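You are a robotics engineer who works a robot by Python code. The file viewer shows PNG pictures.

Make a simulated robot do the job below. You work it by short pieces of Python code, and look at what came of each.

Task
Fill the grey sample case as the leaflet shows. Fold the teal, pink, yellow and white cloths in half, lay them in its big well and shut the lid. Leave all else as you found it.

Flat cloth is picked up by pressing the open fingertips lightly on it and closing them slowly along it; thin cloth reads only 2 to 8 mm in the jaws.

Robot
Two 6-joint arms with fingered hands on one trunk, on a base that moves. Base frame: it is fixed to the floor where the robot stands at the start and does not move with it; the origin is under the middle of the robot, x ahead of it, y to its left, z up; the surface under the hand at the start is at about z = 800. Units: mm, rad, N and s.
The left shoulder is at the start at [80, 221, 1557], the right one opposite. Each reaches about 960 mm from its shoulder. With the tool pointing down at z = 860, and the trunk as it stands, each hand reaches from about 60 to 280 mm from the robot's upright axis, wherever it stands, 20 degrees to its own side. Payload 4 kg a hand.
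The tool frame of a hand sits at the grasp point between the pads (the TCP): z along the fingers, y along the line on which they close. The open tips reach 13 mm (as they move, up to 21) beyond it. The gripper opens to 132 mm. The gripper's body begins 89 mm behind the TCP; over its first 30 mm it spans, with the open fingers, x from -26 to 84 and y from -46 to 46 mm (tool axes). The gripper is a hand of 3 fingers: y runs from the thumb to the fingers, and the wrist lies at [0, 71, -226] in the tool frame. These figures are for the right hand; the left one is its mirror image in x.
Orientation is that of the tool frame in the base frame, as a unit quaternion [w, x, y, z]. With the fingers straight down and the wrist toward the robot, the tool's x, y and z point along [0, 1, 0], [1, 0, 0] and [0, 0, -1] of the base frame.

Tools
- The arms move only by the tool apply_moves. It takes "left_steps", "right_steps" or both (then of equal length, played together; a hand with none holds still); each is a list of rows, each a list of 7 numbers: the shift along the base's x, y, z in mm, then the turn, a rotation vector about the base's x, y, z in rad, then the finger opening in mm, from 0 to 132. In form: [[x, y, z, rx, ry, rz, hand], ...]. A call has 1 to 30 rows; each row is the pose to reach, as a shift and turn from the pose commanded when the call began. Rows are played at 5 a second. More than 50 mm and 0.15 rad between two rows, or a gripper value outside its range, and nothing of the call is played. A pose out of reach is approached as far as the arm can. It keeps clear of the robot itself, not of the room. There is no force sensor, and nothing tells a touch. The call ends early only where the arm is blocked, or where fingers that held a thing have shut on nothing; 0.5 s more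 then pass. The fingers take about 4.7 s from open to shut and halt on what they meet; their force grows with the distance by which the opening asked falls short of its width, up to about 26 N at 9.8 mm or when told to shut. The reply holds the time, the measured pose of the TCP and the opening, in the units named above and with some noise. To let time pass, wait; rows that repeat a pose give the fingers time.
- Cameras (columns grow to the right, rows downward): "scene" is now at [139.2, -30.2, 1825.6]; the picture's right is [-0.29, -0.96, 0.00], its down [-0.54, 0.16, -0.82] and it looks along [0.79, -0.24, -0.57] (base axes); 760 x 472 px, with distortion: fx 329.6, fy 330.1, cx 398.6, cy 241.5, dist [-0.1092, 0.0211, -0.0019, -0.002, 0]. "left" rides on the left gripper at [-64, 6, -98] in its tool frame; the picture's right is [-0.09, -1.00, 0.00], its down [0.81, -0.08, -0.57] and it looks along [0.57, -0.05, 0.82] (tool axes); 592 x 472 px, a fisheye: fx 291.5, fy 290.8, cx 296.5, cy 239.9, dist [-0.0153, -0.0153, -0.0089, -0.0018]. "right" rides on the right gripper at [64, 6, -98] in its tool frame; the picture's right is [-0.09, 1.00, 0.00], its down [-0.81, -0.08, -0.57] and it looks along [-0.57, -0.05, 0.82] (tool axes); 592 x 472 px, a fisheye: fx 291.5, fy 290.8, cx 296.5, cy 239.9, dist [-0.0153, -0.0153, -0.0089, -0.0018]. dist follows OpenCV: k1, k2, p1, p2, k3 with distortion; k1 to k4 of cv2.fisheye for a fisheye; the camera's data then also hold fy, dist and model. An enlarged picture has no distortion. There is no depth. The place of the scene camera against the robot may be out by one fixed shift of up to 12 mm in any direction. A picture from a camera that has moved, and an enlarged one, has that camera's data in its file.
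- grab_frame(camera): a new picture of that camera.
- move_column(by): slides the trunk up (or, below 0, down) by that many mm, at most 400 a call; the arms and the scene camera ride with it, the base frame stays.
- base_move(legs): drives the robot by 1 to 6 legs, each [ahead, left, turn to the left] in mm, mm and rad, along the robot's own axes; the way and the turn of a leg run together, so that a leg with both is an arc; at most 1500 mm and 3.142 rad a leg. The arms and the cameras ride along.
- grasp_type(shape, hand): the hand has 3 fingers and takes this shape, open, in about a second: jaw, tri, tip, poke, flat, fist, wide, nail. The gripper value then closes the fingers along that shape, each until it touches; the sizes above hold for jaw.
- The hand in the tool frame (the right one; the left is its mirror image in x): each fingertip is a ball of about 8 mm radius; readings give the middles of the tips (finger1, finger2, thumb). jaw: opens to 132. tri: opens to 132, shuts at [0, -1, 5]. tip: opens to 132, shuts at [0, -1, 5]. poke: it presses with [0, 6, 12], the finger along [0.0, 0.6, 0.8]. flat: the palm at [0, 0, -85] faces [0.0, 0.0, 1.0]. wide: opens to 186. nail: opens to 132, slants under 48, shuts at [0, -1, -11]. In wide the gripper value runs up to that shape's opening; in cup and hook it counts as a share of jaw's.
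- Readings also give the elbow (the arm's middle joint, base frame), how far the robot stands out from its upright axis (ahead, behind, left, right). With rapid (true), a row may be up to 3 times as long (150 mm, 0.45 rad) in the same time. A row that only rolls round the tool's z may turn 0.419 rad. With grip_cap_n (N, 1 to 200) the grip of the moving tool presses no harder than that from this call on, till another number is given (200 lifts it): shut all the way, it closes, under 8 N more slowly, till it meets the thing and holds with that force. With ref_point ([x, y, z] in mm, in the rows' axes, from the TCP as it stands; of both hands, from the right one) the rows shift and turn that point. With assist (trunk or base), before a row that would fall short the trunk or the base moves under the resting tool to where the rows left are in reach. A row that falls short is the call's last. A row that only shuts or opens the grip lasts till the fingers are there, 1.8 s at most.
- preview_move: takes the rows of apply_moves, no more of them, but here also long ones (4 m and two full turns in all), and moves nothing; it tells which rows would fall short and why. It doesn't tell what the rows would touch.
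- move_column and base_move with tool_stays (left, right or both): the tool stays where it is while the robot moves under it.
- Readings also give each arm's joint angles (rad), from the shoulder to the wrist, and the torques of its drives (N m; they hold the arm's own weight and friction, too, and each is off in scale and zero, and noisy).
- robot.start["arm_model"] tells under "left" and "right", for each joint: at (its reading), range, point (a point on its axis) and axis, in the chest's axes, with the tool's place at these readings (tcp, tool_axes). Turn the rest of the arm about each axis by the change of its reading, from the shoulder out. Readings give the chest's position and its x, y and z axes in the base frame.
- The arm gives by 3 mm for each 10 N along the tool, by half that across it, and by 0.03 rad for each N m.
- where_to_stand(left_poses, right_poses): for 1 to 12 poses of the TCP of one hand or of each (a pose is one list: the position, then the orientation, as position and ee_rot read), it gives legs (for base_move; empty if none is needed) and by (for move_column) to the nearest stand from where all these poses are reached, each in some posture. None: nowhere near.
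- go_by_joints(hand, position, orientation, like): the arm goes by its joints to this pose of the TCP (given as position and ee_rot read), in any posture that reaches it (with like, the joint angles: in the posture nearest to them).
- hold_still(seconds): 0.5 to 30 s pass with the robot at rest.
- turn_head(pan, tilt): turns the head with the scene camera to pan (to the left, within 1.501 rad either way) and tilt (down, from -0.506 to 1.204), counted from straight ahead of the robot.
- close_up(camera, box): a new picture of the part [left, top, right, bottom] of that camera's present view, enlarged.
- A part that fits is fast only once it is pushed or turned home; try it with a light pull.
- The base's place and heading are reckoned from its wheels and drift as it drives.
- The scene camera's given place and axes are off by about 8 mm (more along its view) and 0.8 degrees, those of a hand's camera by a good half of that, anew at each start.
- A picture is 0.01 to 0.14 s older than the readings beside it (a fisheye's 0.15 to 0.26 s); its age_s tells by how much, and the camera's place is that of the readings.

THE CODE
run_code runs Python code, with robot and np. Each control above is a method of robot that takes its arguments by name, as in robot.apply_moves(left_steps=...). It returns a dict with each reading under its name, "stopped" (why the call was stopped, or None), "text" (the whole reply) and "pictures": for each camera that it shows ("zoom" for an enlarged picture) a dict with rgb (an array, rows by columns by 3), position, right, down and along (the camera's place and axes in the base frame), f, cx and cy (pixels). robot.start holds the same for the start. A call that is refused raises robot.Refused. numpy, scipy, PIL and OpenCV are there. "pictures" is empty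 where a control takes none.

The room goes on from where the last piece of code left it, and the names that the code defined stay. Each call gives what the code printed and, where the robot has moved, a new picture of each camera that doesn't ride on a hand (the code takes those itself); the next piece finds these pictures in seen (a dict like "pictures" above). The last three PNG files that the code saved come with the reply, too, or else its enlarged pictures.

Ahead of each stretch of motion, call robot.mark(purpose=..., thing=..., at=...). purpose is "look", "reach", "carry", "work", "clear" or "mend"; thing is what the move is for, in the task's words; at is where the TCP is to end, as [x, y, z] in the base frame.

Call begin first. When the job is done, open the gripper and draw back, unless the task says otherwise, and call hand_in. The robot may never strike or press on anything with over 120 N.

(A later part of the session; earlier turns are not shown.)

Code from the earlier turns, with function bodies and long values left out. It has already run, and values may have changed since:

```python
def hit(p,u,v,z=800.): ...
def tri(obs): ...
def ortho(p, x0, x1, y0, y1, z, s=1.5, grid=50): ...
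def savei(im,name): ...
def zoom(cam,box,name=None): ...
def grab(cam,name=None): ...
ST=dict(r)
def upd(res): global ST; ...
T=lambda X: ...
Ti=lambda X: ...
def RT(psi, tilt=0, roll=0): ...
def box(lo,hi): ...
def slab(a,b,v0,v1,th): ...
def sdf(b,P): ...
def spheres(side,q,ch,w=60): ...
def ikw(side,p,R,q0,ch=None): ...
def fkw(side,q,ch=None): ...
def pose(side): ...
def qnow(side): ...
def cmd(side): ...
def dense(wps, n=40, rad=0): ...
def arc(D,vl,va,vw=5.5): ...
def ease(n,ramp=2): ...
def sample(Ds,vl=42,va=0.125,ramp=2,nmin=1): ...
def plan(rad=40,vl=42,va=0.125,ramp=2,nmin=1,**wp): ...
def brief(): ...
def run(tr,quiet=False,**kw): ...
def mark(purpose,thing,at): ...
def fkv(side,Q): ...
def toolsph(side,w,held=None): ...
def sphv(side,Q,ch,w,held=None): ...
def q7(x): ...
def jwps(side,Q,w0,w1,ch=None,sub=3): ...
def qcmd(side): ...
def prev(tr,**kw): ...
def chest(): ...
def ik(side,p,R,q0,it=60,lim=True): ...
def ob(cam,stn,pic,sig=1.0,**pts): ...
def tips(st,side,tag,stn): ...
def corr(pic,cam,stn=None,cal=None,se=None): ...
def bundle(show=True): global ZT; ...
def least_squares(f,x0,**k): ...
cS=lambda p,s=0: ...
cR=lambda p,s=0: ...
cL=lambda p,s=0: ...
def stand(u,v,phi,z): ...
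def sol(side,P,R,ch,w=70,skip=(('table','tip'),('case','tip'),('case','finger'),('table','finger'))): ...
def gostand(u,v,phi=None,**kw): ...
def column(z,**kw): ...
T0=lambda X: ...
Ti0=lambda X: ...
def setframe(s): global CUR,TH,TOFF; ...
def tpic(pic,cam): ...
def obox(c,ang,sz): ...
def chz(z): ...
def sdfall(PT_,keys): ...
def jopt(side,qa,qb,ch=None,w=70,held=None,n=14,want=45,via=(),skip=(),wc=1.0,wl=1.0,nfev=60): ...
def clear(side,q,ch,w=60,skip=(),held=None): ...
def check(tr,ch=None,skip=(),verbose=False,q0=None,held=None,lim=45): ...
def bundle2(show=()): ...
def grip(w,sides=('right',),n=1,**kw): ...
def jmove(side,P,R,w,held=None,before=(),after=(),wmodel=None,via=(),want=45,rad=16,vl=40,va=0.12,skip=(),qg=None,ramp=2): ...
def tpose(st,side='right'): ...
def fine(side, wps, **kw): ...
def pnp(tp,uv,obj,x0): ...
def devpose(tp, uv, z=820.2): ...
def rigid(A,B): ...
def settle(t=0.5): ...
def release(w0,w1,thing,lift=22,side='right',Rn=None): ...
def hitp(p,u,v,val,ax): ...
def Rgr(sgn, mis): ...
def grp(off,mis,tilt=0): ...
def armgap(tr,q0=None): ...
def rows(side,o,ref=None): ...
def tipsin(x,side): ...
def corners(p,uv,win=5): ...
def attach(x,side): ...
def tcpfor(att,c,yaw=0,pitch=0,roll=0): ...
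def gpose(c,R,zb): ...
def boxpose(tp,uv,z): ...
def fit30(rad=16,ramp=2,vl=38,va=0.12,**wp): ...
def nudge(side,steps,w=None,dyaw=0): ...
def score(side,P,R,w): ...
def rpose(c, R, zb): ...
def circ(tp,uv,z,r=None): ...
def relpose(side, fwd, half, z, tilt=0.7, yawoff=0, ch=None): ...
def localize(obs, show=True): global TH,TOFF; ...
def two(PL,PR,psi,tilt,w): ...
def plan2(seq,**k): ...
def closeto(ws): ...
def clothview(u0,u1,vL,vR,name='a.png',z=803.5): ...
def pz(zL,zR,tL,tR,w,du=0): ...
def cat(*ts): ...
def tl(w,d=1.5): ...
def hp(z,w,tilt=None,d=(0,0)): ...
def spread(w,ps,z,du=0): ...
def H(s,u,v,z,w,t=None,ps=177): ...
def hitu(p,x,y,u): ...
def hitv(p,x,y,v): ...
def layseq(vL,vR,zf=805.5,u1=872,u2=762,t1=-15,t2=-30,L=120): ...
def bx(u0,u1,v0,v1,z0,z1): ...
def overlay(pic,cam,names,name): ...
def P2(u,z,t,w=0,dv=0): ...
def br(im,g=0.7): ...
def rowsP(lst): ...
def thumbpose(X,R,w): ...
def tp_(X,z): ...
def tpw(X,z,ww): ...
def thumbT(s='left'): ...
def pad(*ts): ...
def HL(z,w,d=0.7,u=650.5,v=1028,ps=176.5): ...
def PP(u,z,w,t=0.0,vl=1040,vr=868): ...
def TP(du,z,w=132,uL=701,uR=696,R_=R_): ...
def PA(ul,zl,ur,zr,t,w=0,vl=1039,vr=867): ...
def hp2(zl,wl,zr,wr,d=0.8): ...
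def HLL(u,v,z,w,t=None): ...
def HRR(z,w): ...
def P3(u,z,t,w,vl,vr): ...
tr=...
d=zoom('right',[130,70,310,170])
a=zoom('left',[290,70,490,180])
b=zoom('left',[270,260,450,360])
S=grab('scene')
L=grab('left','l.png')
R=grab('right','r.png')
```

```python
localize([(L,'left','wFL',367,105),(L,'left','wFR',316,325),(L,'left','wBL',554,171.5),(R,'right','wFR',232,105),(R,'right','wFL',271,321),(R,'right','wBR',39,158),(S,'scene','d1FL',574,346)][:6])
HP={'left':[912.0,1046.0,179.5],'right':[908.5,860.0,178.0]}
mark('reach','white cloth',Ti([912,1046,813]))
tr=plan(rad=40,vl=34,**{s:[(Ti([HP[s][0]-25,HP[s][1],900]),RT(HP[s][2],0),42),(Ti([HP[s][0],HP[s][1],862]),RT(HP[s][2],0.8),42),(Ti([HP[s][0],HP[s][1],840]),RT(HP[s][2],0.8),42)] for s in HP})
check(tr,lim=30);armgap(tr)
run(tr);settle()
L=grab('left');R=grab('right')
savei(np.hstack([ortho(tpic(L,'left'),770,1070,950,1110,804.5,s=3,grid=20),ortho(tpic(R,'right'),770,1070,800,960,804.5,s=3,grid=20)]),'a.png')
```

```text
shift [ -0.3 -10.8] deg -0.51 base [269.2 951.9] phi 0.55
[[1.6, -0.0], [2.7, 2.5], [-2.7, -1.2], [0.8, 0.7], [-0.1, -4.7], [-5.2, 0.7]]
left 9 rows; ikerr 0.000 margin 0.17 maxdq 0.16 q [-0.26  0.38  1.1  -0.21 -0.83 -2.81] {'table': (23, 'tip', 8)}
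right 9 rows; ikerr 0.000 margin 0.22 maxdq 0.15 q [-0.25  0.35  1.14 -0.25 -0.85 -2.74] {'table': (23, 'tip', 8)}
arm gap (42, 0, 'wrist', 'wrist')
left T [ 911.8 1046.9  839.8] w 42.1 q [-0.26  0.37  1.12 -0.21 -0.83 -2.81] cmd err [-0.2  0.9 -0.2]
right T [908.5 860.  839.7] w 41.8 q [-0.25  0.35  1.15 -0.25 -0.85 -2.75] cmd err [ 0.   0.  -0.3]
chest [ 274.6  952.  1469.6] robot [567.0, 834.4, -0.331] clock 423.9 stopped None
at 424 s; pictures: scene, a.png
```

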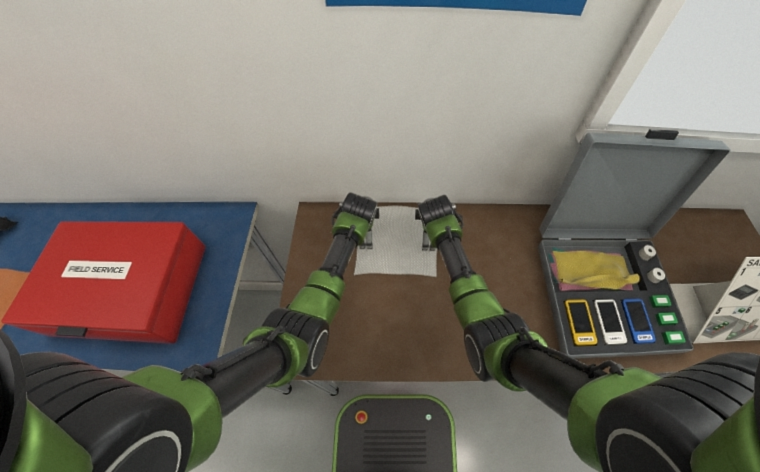

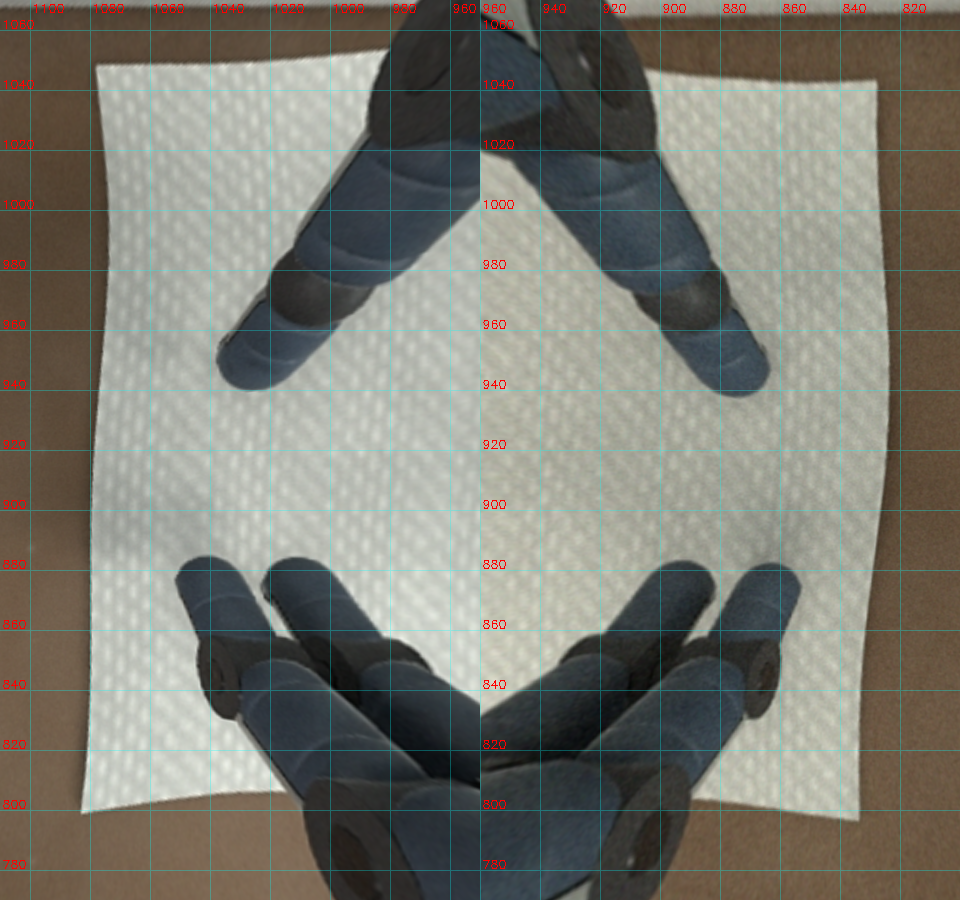

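```python
HP={'left':[913.0,1045.0,179.5],'right':[909.7,859.5,178.0]}
tr=cat(hp(829,42,0.8),hp(819,42,0.8),hp(814,42,0.8),hp((812.9,812.6),42,0.8),hp((812.9,812.6),42,0.8),*[hp((812.9,812.6),w,tl(w,0.8)) for w in (38.5,35,31.5,28,24.5,21,17.5)])
run(tr);settle();print(ST['left_fingertips'],ST['right_fingertips'])
L=grab('left','l.png');R=grab('right','r.png')
savei(np.hstack([ortho(tpic(L,'left'),770,1070,950,1110,804.5,s=3,grid=20),ortho(tpic(R,'right'),770,1070,800,960,804.5,s=3,grid=20)]),'a.png')
```

```text
left T [ 913.  1045.6  813.4] w 10.8 q [-0.26  0.41  0.99 -0.23 -0.74 -2.78] cmd err [-0.   0.6  0.5]
right T [909.5 859.5 813. ] w 12.6 q [-0.25  0.38  1.03 -0.26 -0.76 -2.72] cmd err [-0.2  0.   0.4]
chest [ 274.2  952.1 1469.6] robot [567.0, 834.4, -0.331] clock 427.7 stopped None
[[-11.8, 10.2, 4.8], [11.7, 11.1, 4.2], [0.6, -10.7, 2.7]] [[12.2, 11.0, 3.9], [-12.5, 12.2, 4.3], [-0.2, -10.9, 2.1]]
at 428 s; pictures: scene, l.png, r.png, a.png
```

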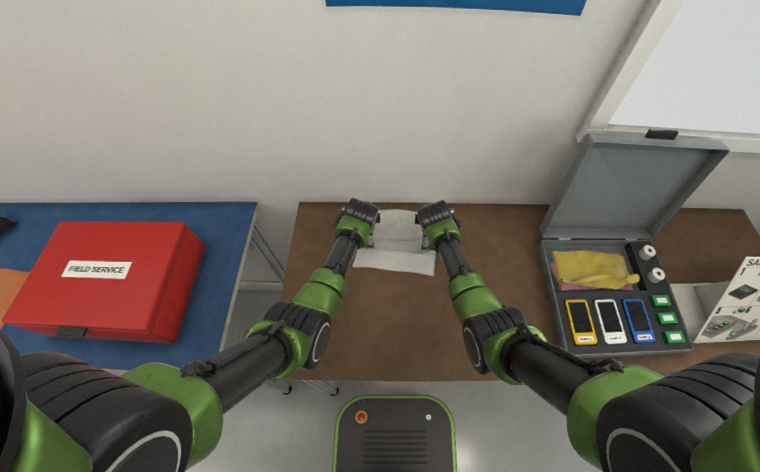

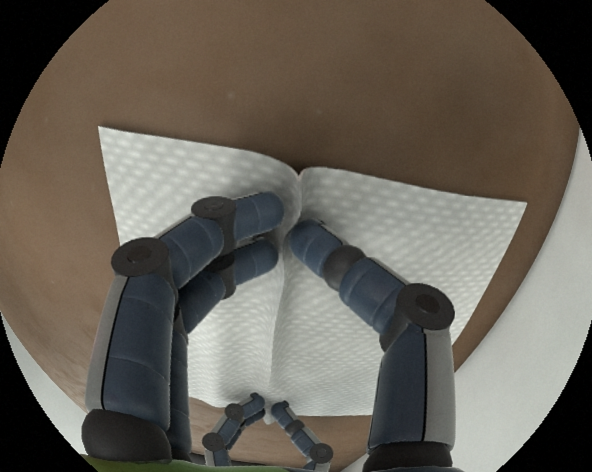

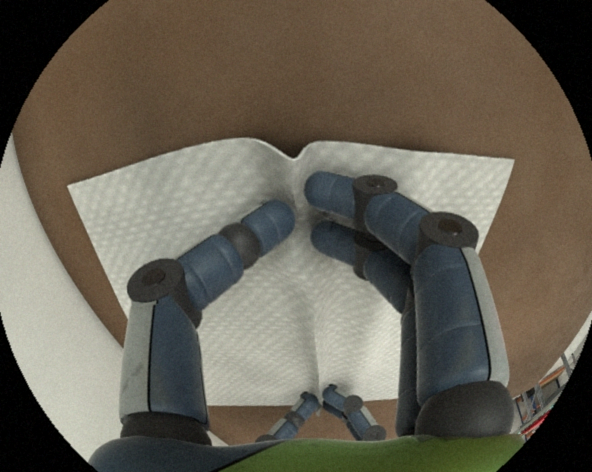

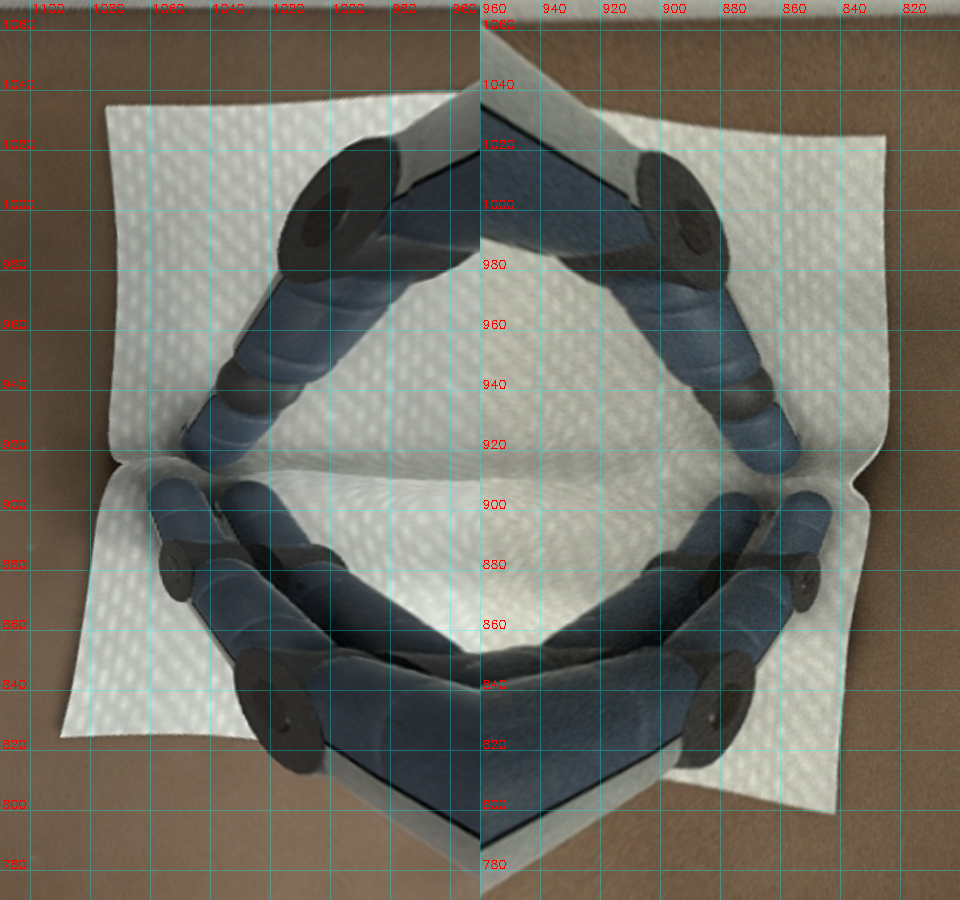

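```python
mark('work','white cloth',Ti([907,1045,864]))
tr=cat(hp((812.4,812.0),0,1.5),hp((812.4,811.8),0,1.5),hp((812.4,811.8),0,1.5),*[hp(z,0,1.5,d=(du,0)) for z,du in ((817,0),(826,0),(839,-1),(853,-3),(864,-6))])
run(tr);print(ST['left_fingertips'],ST['right_fingertips'])
L=grab('left','l.png');R=grab('right','r.png')
```

```text
left T [ 906.8 1045.3  864.5] w 7.6 q [-0.27  0.35  1.22 -0.2  -0.92 -2.83] cmd err [-0.2  0.3  0.5]
right T [902.9 859.7 863.5] w 7.9 q [-0.25  0.33  1.25 -0.23 -0.93 -2.77] cmd err [-0.8  0.2 -0.5]
chest [ 274.   952.  1469.6] robot [567.0, 834.4, -0.331] clock 430.4 stopped None
[[-11.6, 5.4, 1.9], [11.7, 6.3, 1.9], [-0.4, -4.3, 0.4]] [[11.8, 6.5, 3.1], [-11.7, 6.6, 1.9], [-0.3, -4.1, -0.8]]
at 431 s; pictures: scene, l.png, r.png
```

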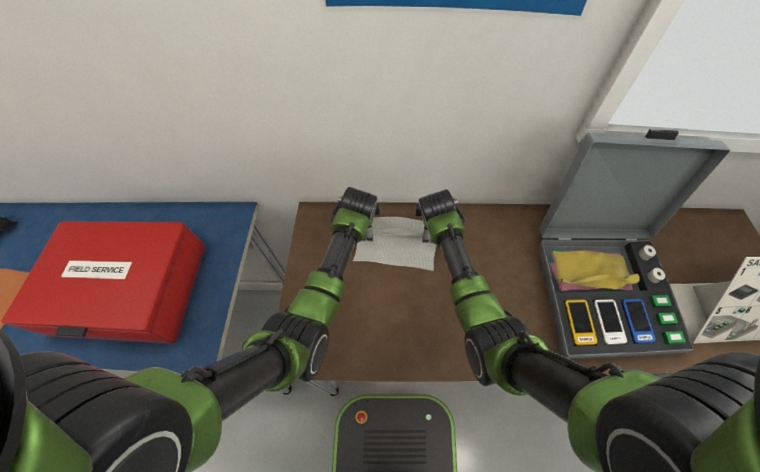

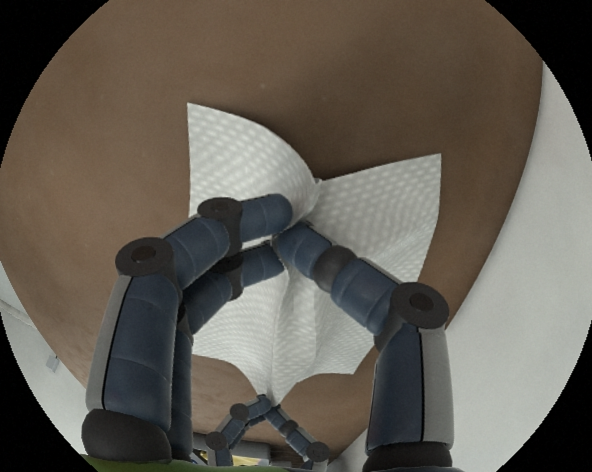

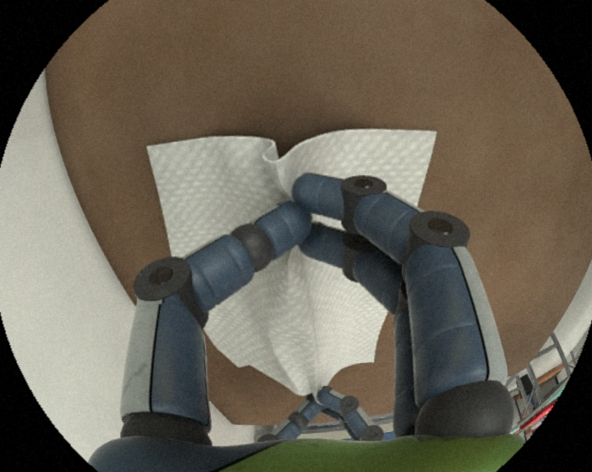

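```python
mark('work','white cloth',Ti([800,1045,1015]))
tr=plan2([two((893,1045,925),(892,860,925),179.5,-4,0),two((865,1045,980),(865,860,980),180,-10,0),two((800,1045,1015),(800,860,1015),180,-13,0)],rad=30,vl=28)
check(tr,lim=30);armgap(tr)
run(tr);settle()
L=grab('left','l0.png');R=grab('right','r0.png');z=zoom('scene',[300,190,490,320],'z.png')
zt=tpic(z,'scene');Lt=tpic(L,'left');Rt=tpic(R,'right')
```

```text
left 9 rows; ikerr 0.000 margin 0.17 maxdq 0.13 q [-0.38 -0.01  2.07 -0.32 -1.18 -2.79] {}
right 9 rows; ikerr 0.000 margin 0.19 maxdq 0.13 q [-0.36 -0.02  2.08 -0.32 -1.19 -2.78] {}
arm gap (56, 0, 'wrist', 'wrist')
left T [ 800.2 1045.6 1015.3] w 7.6 q [-0.38 -0.01  2.06 -0.31 -1.18 -2.79] cmd err [0.2 0.6 0.3]
right T [ 800.5  860.5 1015. ] w 7.6 q [-0.36 -0.02  2.08 -0.32 -1.18 -2.78] cmd err [0.5 0.5 0. ]
chest [ 272.5  951.9 1469.6] robot [567.0, 834.4, -0.331] clock 433.6 stopped None
at 434 s; pictures: scene, l0.png, r0.png, z.png
```

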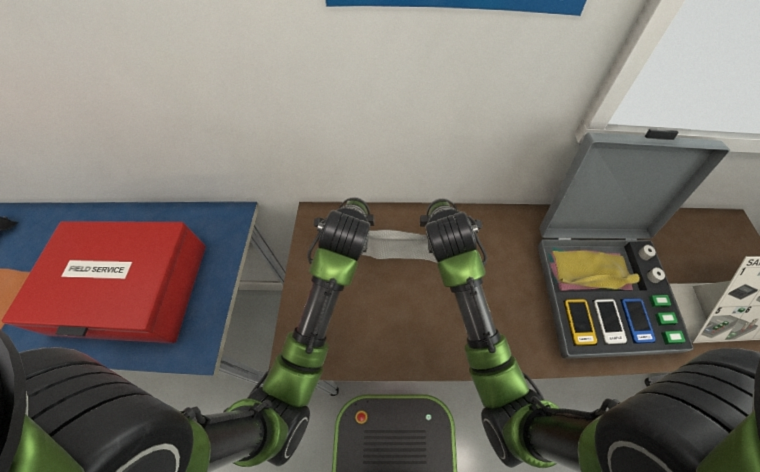

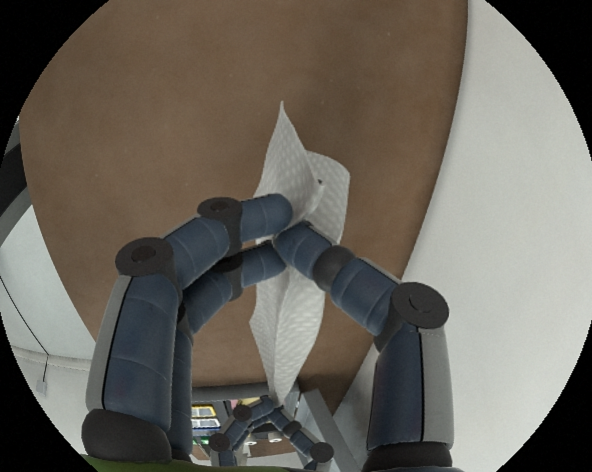

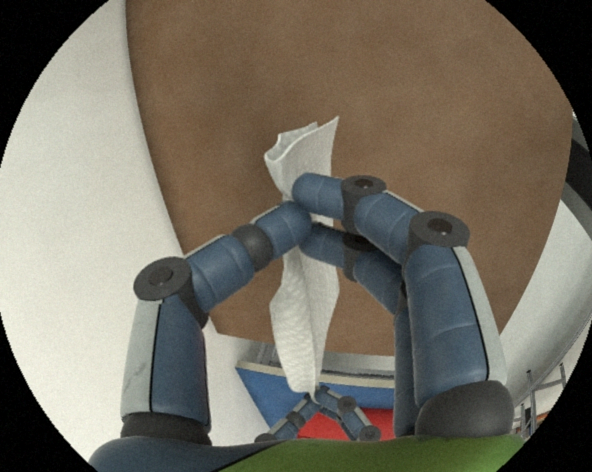

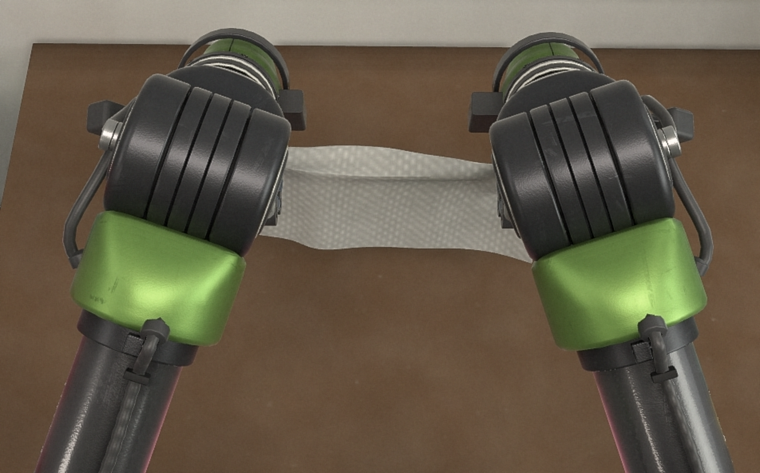

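```python
for x,y in ((265,236),(330,249),(420,248),(525,262)): print((x,y),[hitu(zt,x,y,u).round(0) for u in (785,795,805)])
for x,y in ((282,101),(349,172),(250,322)): print('L',[hit(Lt,x,y,zz).round(0) for zz in (890,905,920)])
for x,y in ((338,116),(317,122),(339,290)): print('R',[hit(Rt,x,y,zz).round(0) for zz in (890,905,920)])
mark('carry','white cloth',Ti([795,439,1015]))
gostand(263,345,0);settle()
S=grab('scene');L=grab('left','l.png');R=grab('right','r.png')
overlay(S,'scene',['LTL','LBR','tabBR','lidTL','latL','latR','d1FL','d2FL','d3FR'],'s2.png')
```

```text
(265, 236) [array([ 785., 1043.,  950.]), array([ 795., 1045.,  931.]), array([ 805., 1047.,  912.])]
(330, 249) [array([785., 996., 931.]), array([795., 997., 911.]), array([805., 998., 892.])]
(420, 248) [array([785., 930., 934.]), array([795., 929., 915.]), array([805., 929., 896.])]
(525, 262) [array([785., 850., 914.]), array([795., 847., 894.]), array([805., 845., 874.])]
L [array([ 818., 1083.,  890.]), array([ 815., 1085.,  905.]), array([ 813., 1087.,  920.])]
L [array([ 883., 1025.,  890.]), array([ 876., 1031.,  905.]), array([ 868., 1037.,  920.])]
L [array([797., 837., 890.]), array([796., 856., 905.]), array([794., 874., 920.])]
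R [array([796., 842., 890.]), array([794., 839., 905.]), array([793., 836., 920.])]
R [array([812., 847., 890.]), array([810., 844., 905.]), array([807., 840., 920.])]
R [array([ 798., 1024.,  890.]), array([ 796., 1009.,  905.]), array([795., 994., 920.])]
leg [  -9.18 -606.98] -0.009682238898436557
left T [ 801.4  448.6 1014.9] w 7.6 q [-0.38 -0.01  2.07 -0.31 -1.18 -2.79] cmd err 
right T [ 800.7  263.3 1015.1] w 7.6 q [-0.36 -0.02  2.08 -0.32 -1.18 -2.78] cmd err 
chest [ 274.   357.7 1469.6] robot [369.7, 274.1, -0.33] clock 438.0 stopped None
at 439 s; pictures: scene, l.png, r.png, s2.png
```

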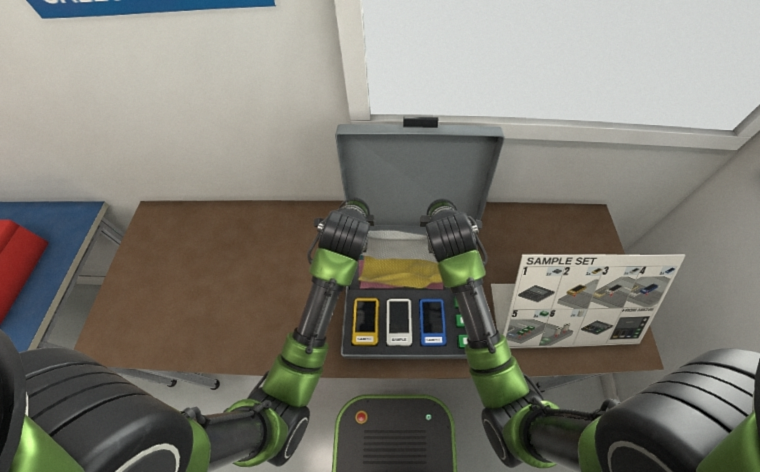

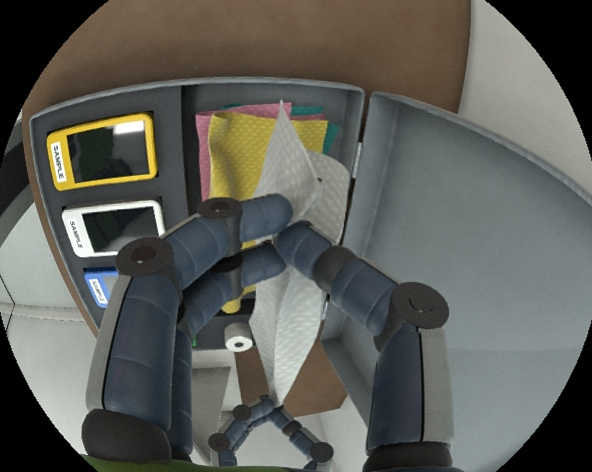

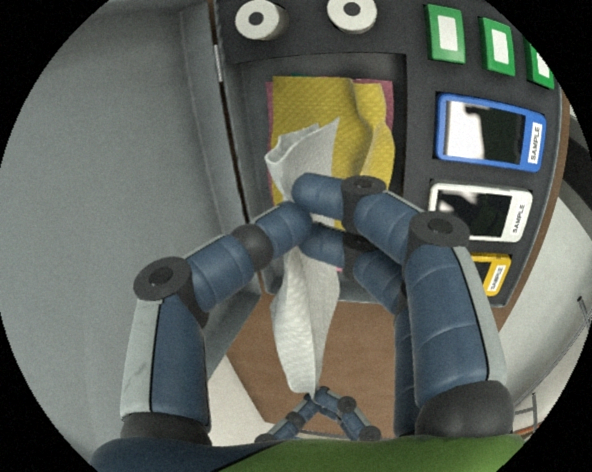

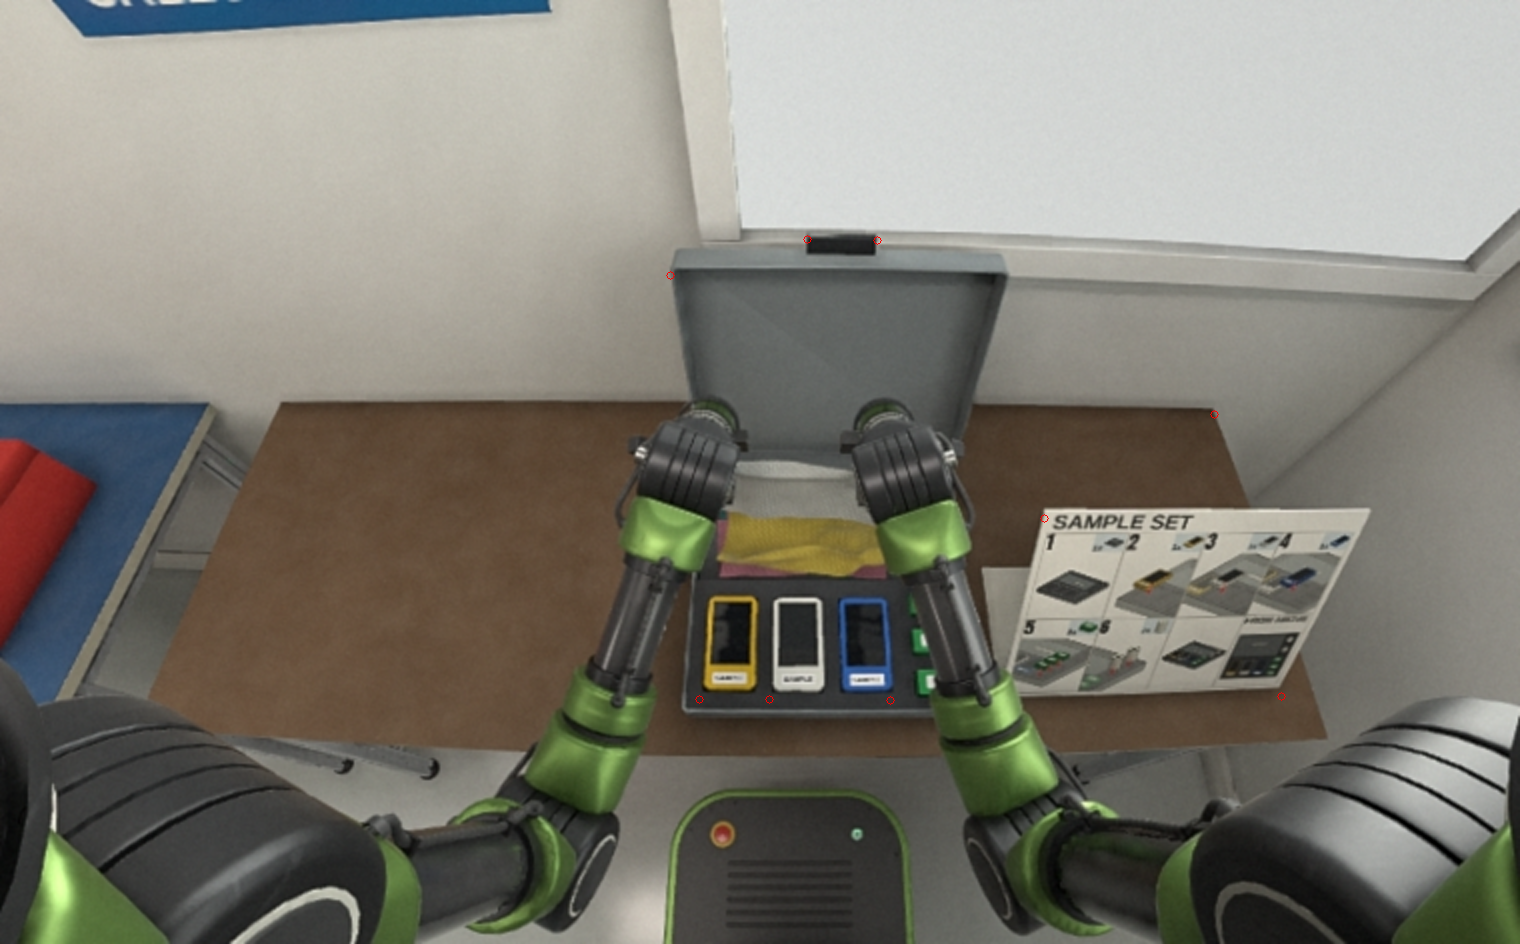

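```python
localize([(L,'left','d1BL',153,111.5),(L,'left','d1FL',47,132),(R,'right','wellFR',406,53),(R,'right','d3BR',438.5,91),(S,'scene','LTL',522,254.5),(S,'scene','LBR',640,343.5),(S,'scene','d1FL',351.5,345.5)])
brief()
a=zoom('left',[190,270,290,340]);savei(br(a['rgb']),'zl.png');b=zoom('right',[300,50,420,150]);savei(br(b['rgb']),'zr.png')
at=tpic(a,'left');bt=tpic(b,'right')
```

```text
shift [-9.8  5.3] deg 0.22 base [260.7 363.2] phi 0.39
[[0.5, -0.8], [0.1, -0.9], [0.0, -0.3], [-3.3, 0.1], [0.2, 1.2], [0.4, 0.7], [0.5, 0.0]]
left T [ 792.2  450.6 1015.1] w 7.6 q [-0.38 -0.01  2.07 -0.31 -1.18 -2.79] cmd err 
right T [ 790.5  265.3 1015. ] w 7.6 q [-0.36 -0.02  2.08 -0.32 -1.18 -2.78] cmd err 
chest [ 264.2  361.3 1469.6] robot [369.7, 274.0, -0.33] clock 438.6 stopped None
at 439 s; pictures: zl.png, zr.png
```

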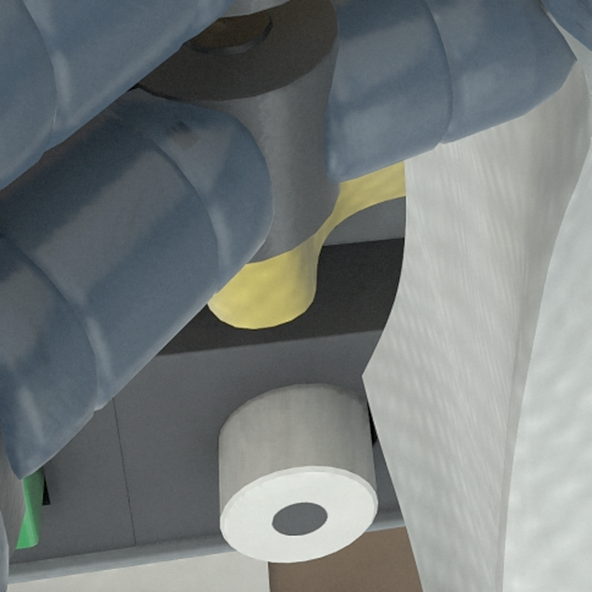

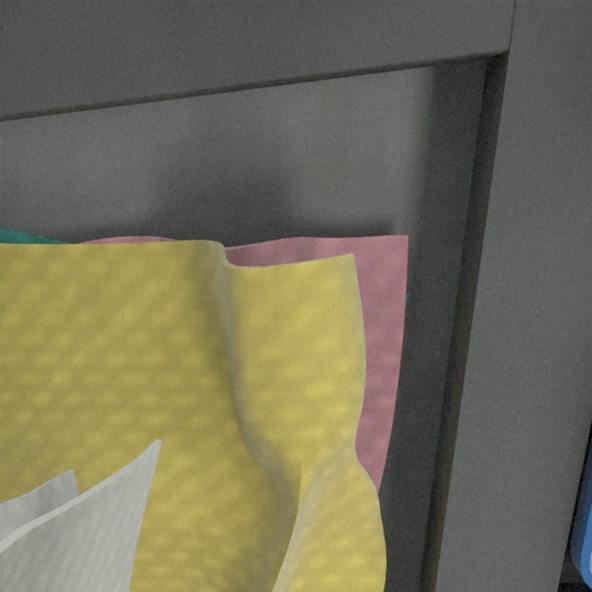

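```python
print('loop',tri([(at,255,328),(bt,290,266)]))
mark('carry','white cloth',Ti([757,439,854]))
vL,vR=439,254
t1=plan2([P2(862,1002,-15),P2(888,970,-16),P2(889,948,-16)],rad=25,vl=28)
check(t1,lim=40)
run(t1,quiet=True)
tr=plan2([P2(845,922,-14),P2(783,864,-9),P2(757,854,-8)],rad=18,vl=17)
check(tr,lim=15)
run(tr);settle()
L=grab('left');R=grab('right');savei(br(L['rgb']),'l.png');savei(br(R['rgb']),'r.png');z=zoom('scene',[320,200,490,320],'z.png')
```

```text
loop (array([763.12, 224.28, 858.27]), [0.6548152823255691, 0.6548152823253702])
left 7 rows; ikerr 0.000 margin 0.21 maxdq 0.09 q [-0.33  0.16  1.64 -0.36 -0.88 -2.72] {}
right 7 rows; ikerr 0.000 margin 0.17 maxdq 0.09 q [-0.26  0.14  1.67 -0.29 -0.87 -2.8 ] {}
left 12 rows; ikerr 0.000 margin 0.29 maxdq 0.03 q [-0.43 -0.1   1.71 -0.42 -0.87 -2.56] {}
right 12 rows; ikerr 0.000 margin 0.21 maxdq 0.03 q [-0.35 -0.13  1.74 -0.35 -0.84 -2.66] {}
left T [756.6 438.2 853.6] w 7.6 q [-0.43 -0.1   1.71 -0.42 -0.86 -2.56] cmd err [-0.4 -0.8 -0.4]
right T [757.  253.9 854.4] w 7.6 q [-0.35 -0.13  1.74 -0.35 -0.83 -2.66] cmd err [-0.  -0.1  0.4]
chest [ 263.8  360.8 1469.6] robot [369.7, 274.0, -0.33] clock 443.5 stopped None
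at 446 s; pictures: scene, l.png, r.png, z.png
```

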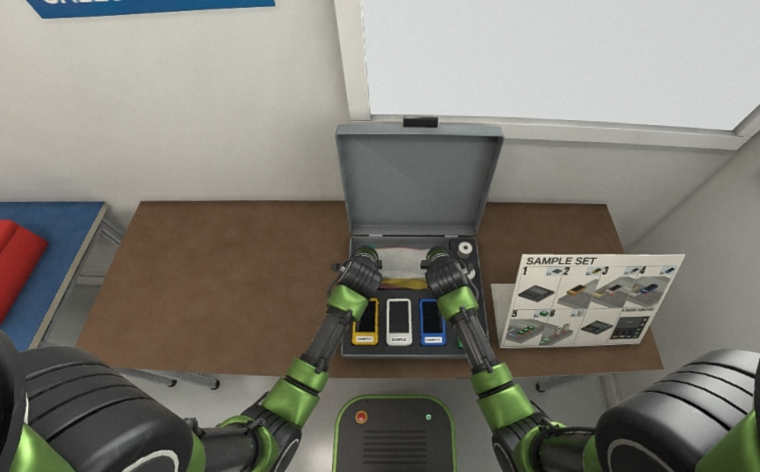

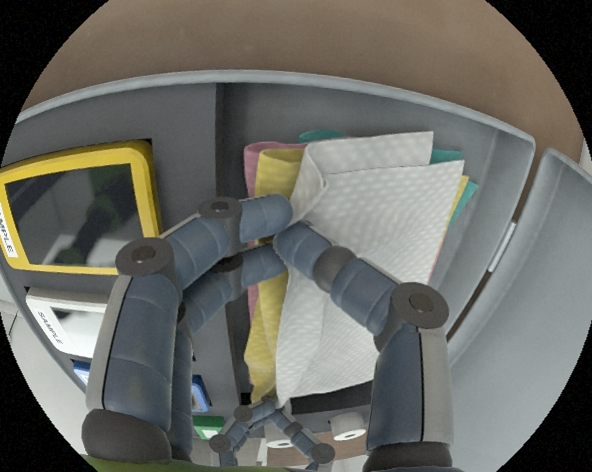

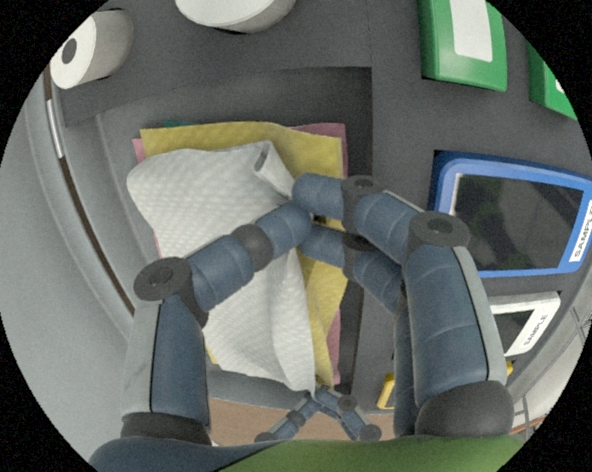

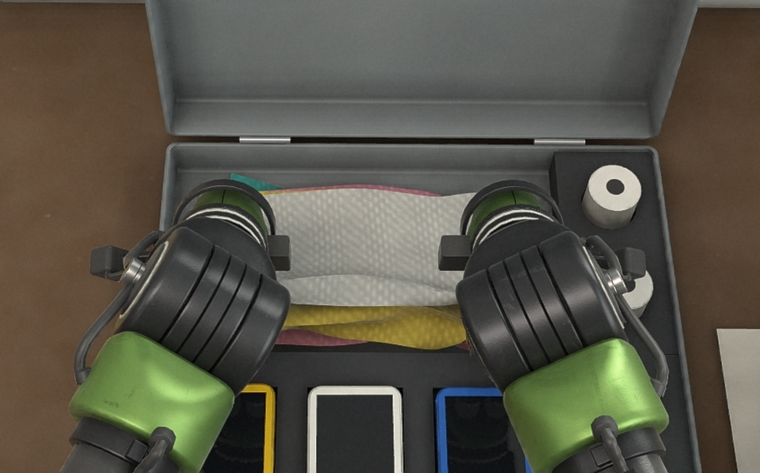

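```python
b=zoom('right',[105,105,305,265]);savei(br(b['rgb']),'zr.png');a=zoom('left',[270,330,400,430]);savei(br(a['rgb']),'zl.png')
savei(br(np.hstack([ortho(tpic(L,'left'),715,910,340,510,830,s=3,grid=20),ortho(tpic(R,'right'),715,910,180,350,830,s=3,grid=20)])),'a.png')
```

```text
at 449 s; pictures: zr.png, zl.png, a.png
```

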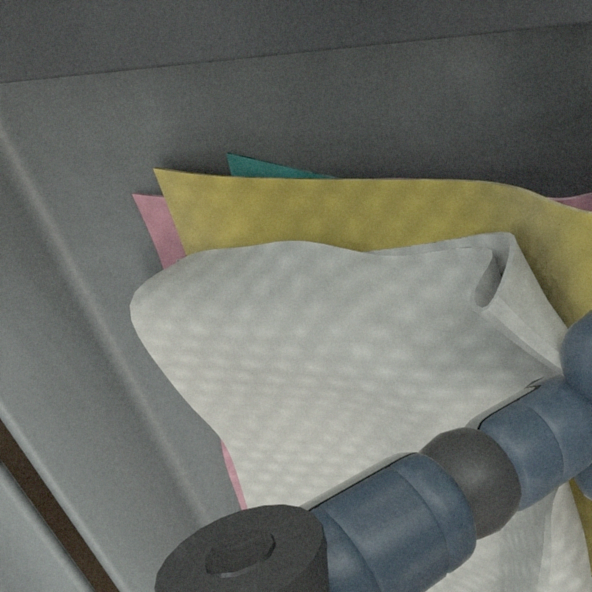

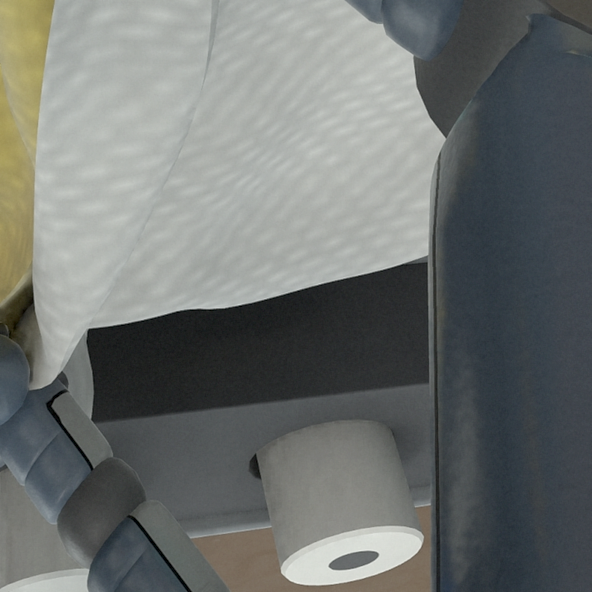

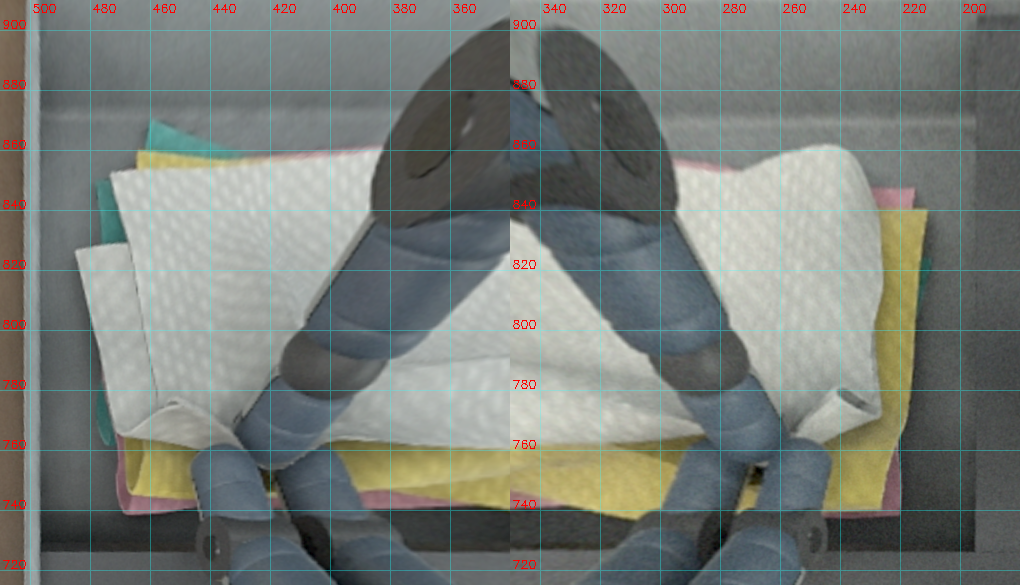

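```python
mark('clear','white cloth',Ti([715,445,935]))
tr=rowsP([P2(757,852,-8,14),P2(757,851,-8,22),P2(755,851,-8,25),P2(749,852,-8,25),P2(741,856,-7,25),P2(734,864,-6,26),P2(728,878,-5,28),P3(722,898,-4,30,441,246),P3(717,919,-3,30,444,232),P3(715,935,-2,30,445,222)])
check(tr,lim=15);armgap(tr)
run(tr);settle()
L=grab('left');R=grab('right');z=zoom('scene',[320,200,490,320],'z.png');savei(br(R['rgb']),'r.png')
savei(br(np.hstack([ortho(tpic(L,'left'),715,910,340,510,830,s=3,grid=20),ortho(tpic(R,'right'),715,910,180,350,830,s=3,grid=20)])),'a.png')
```

```text
left 10 rows; ikerr 0.000 margin 0.31 maxdq 0.08 q [-0.44 -0.14  2.01 -0.31 -1.21 -2.7 ] {'cnear': (0, 'tip', 3), 'yelP': (10, 'tip', 5)}
right 10 rows; ikerr 0.000 margin 0.14 maxdq 0.07 q [-0.27 -0.19  2.06 -0.2  -1.17 -2.86] {'cnear': (0, 'tip', 3), 'blueP': (12, 'tip', 5)}
arm gap (57, 0, 'wrist', 'wrist')
left T [714.6 444.4 934.5] w 29.2 q [-0.44 -0.14  2.01 -0.31 -1.2  -2.69] cmd err [-0.4 -0.6 -0.5]
right T [714.8 221.9 935.1] w 30.2 q [-0.27 -0.2   2.06 -0.2  -1.15 -2.86] cmd err [-0.2 -0.1  0.1]
chest [ 263.9  360.7 1469.6] robot [369.7, 274.0, -0.33] clock 452.3 stopped None
at 453 s; pictures: scene, z.png, r.png, a.png
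```

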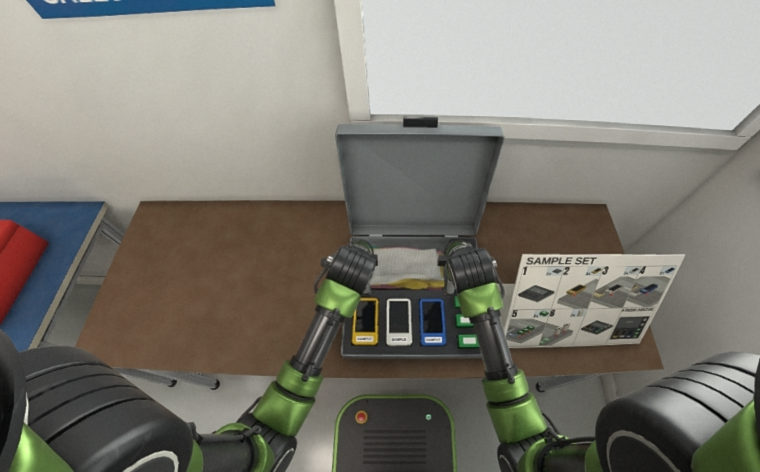

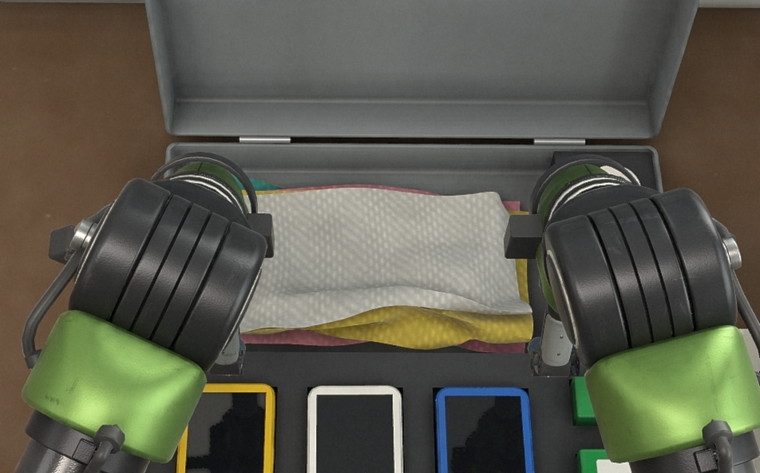

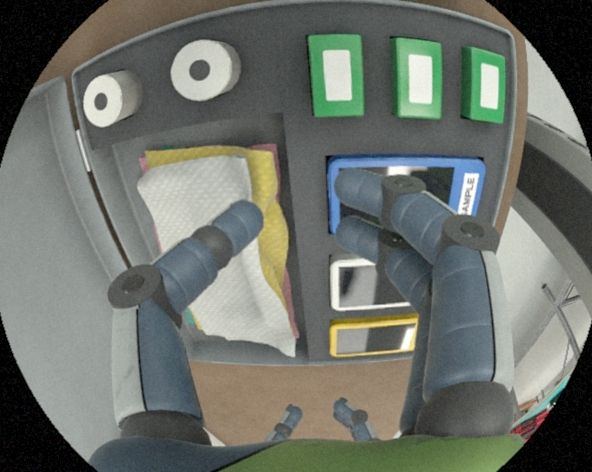

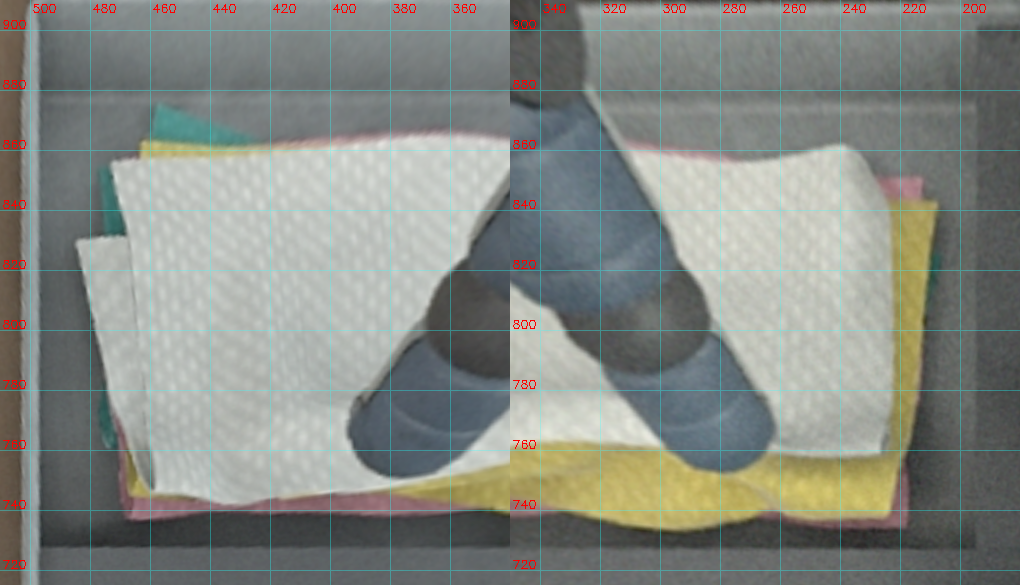

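```python
b=zoom('right',[125,120,300,230]);savei(br(b['rgb']),'zr.png');a=zoom('left',[300,70,490,190]);savei(br(a['rgb']),'zl.png');c=zoom('left',[280,250,450,370]);savei(br(c['rgb']),'zl2.png')
```

```text
at 453 s; pictures: zr.png, zl.png, zl2.png
```

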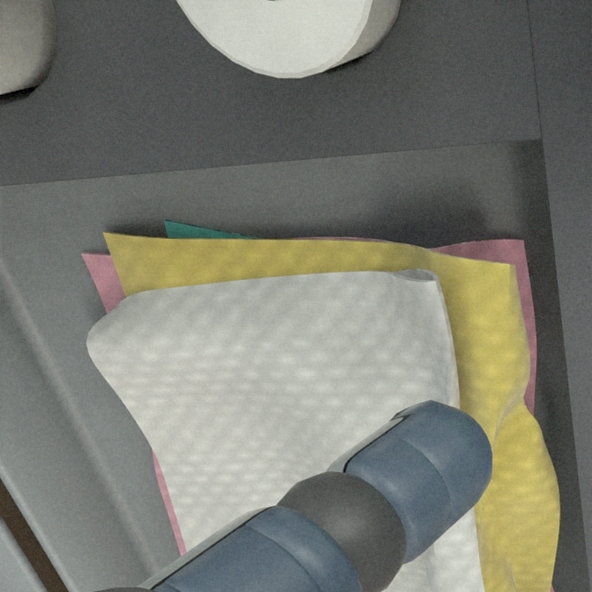

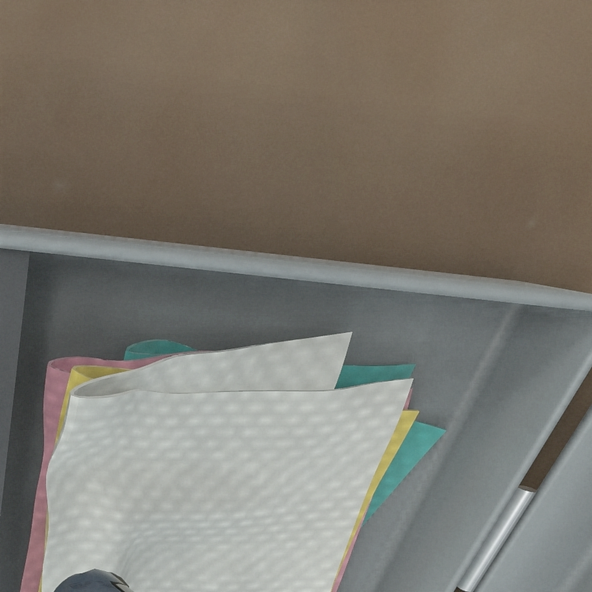

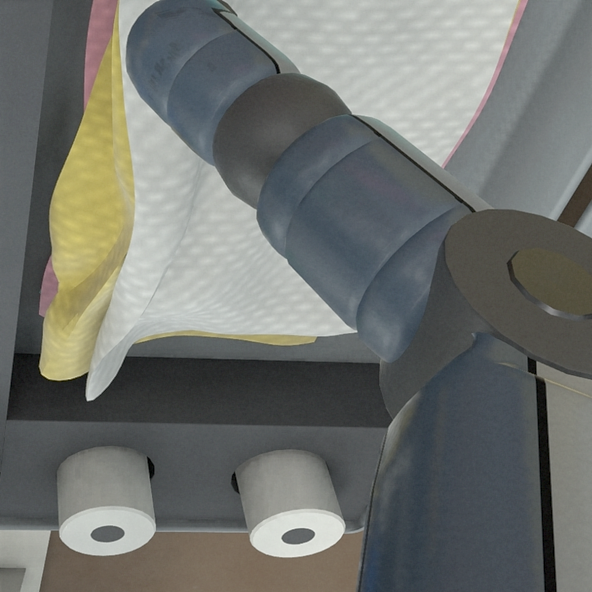

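```python
ct=tpic(c,'left');bt=tpic(b,'right');zt=tpic(z,'scene')
print('white fold R',tri([(ct,91,401),(bt,438,277)]),tri([(zt,532,309),(bt,438,277)]))
print('yellow fold R',tri([(ct,48,379),(bt,515,264)]))
print('white corner hump',tri([(zt,495,192),(bt,90,340)]))
print('yellow corner',tri([(ct,314,342),(bt,104,232)]))
l1=zoom('scene',[325,105,515,245],'zs.png');l2=zoom('scene',[390,105,450,145],'zs2.png')
```

```text
white fold R (array([756.  , 221.42, 845.68]), [2.0897980766955886, 2.0897980766955797]) (array([755.42, 222.1 , 845.28]), [1.555832812616755, 1.5558328126167589])
yellow fold R (array([738.85, 222.29, 837.38]), [2.923848749593522, 2.923848749593422])
white corner hump (array([870.21, 241.02, 816.5 ]), [1.1363141597303494, 1.13631415973031])
yellow corner (array([857.62, 212.83, 809.16]), [1.70484187499475, 1.7048418749947067])
at 453 s; pictures: zs.png, zs2.png
```

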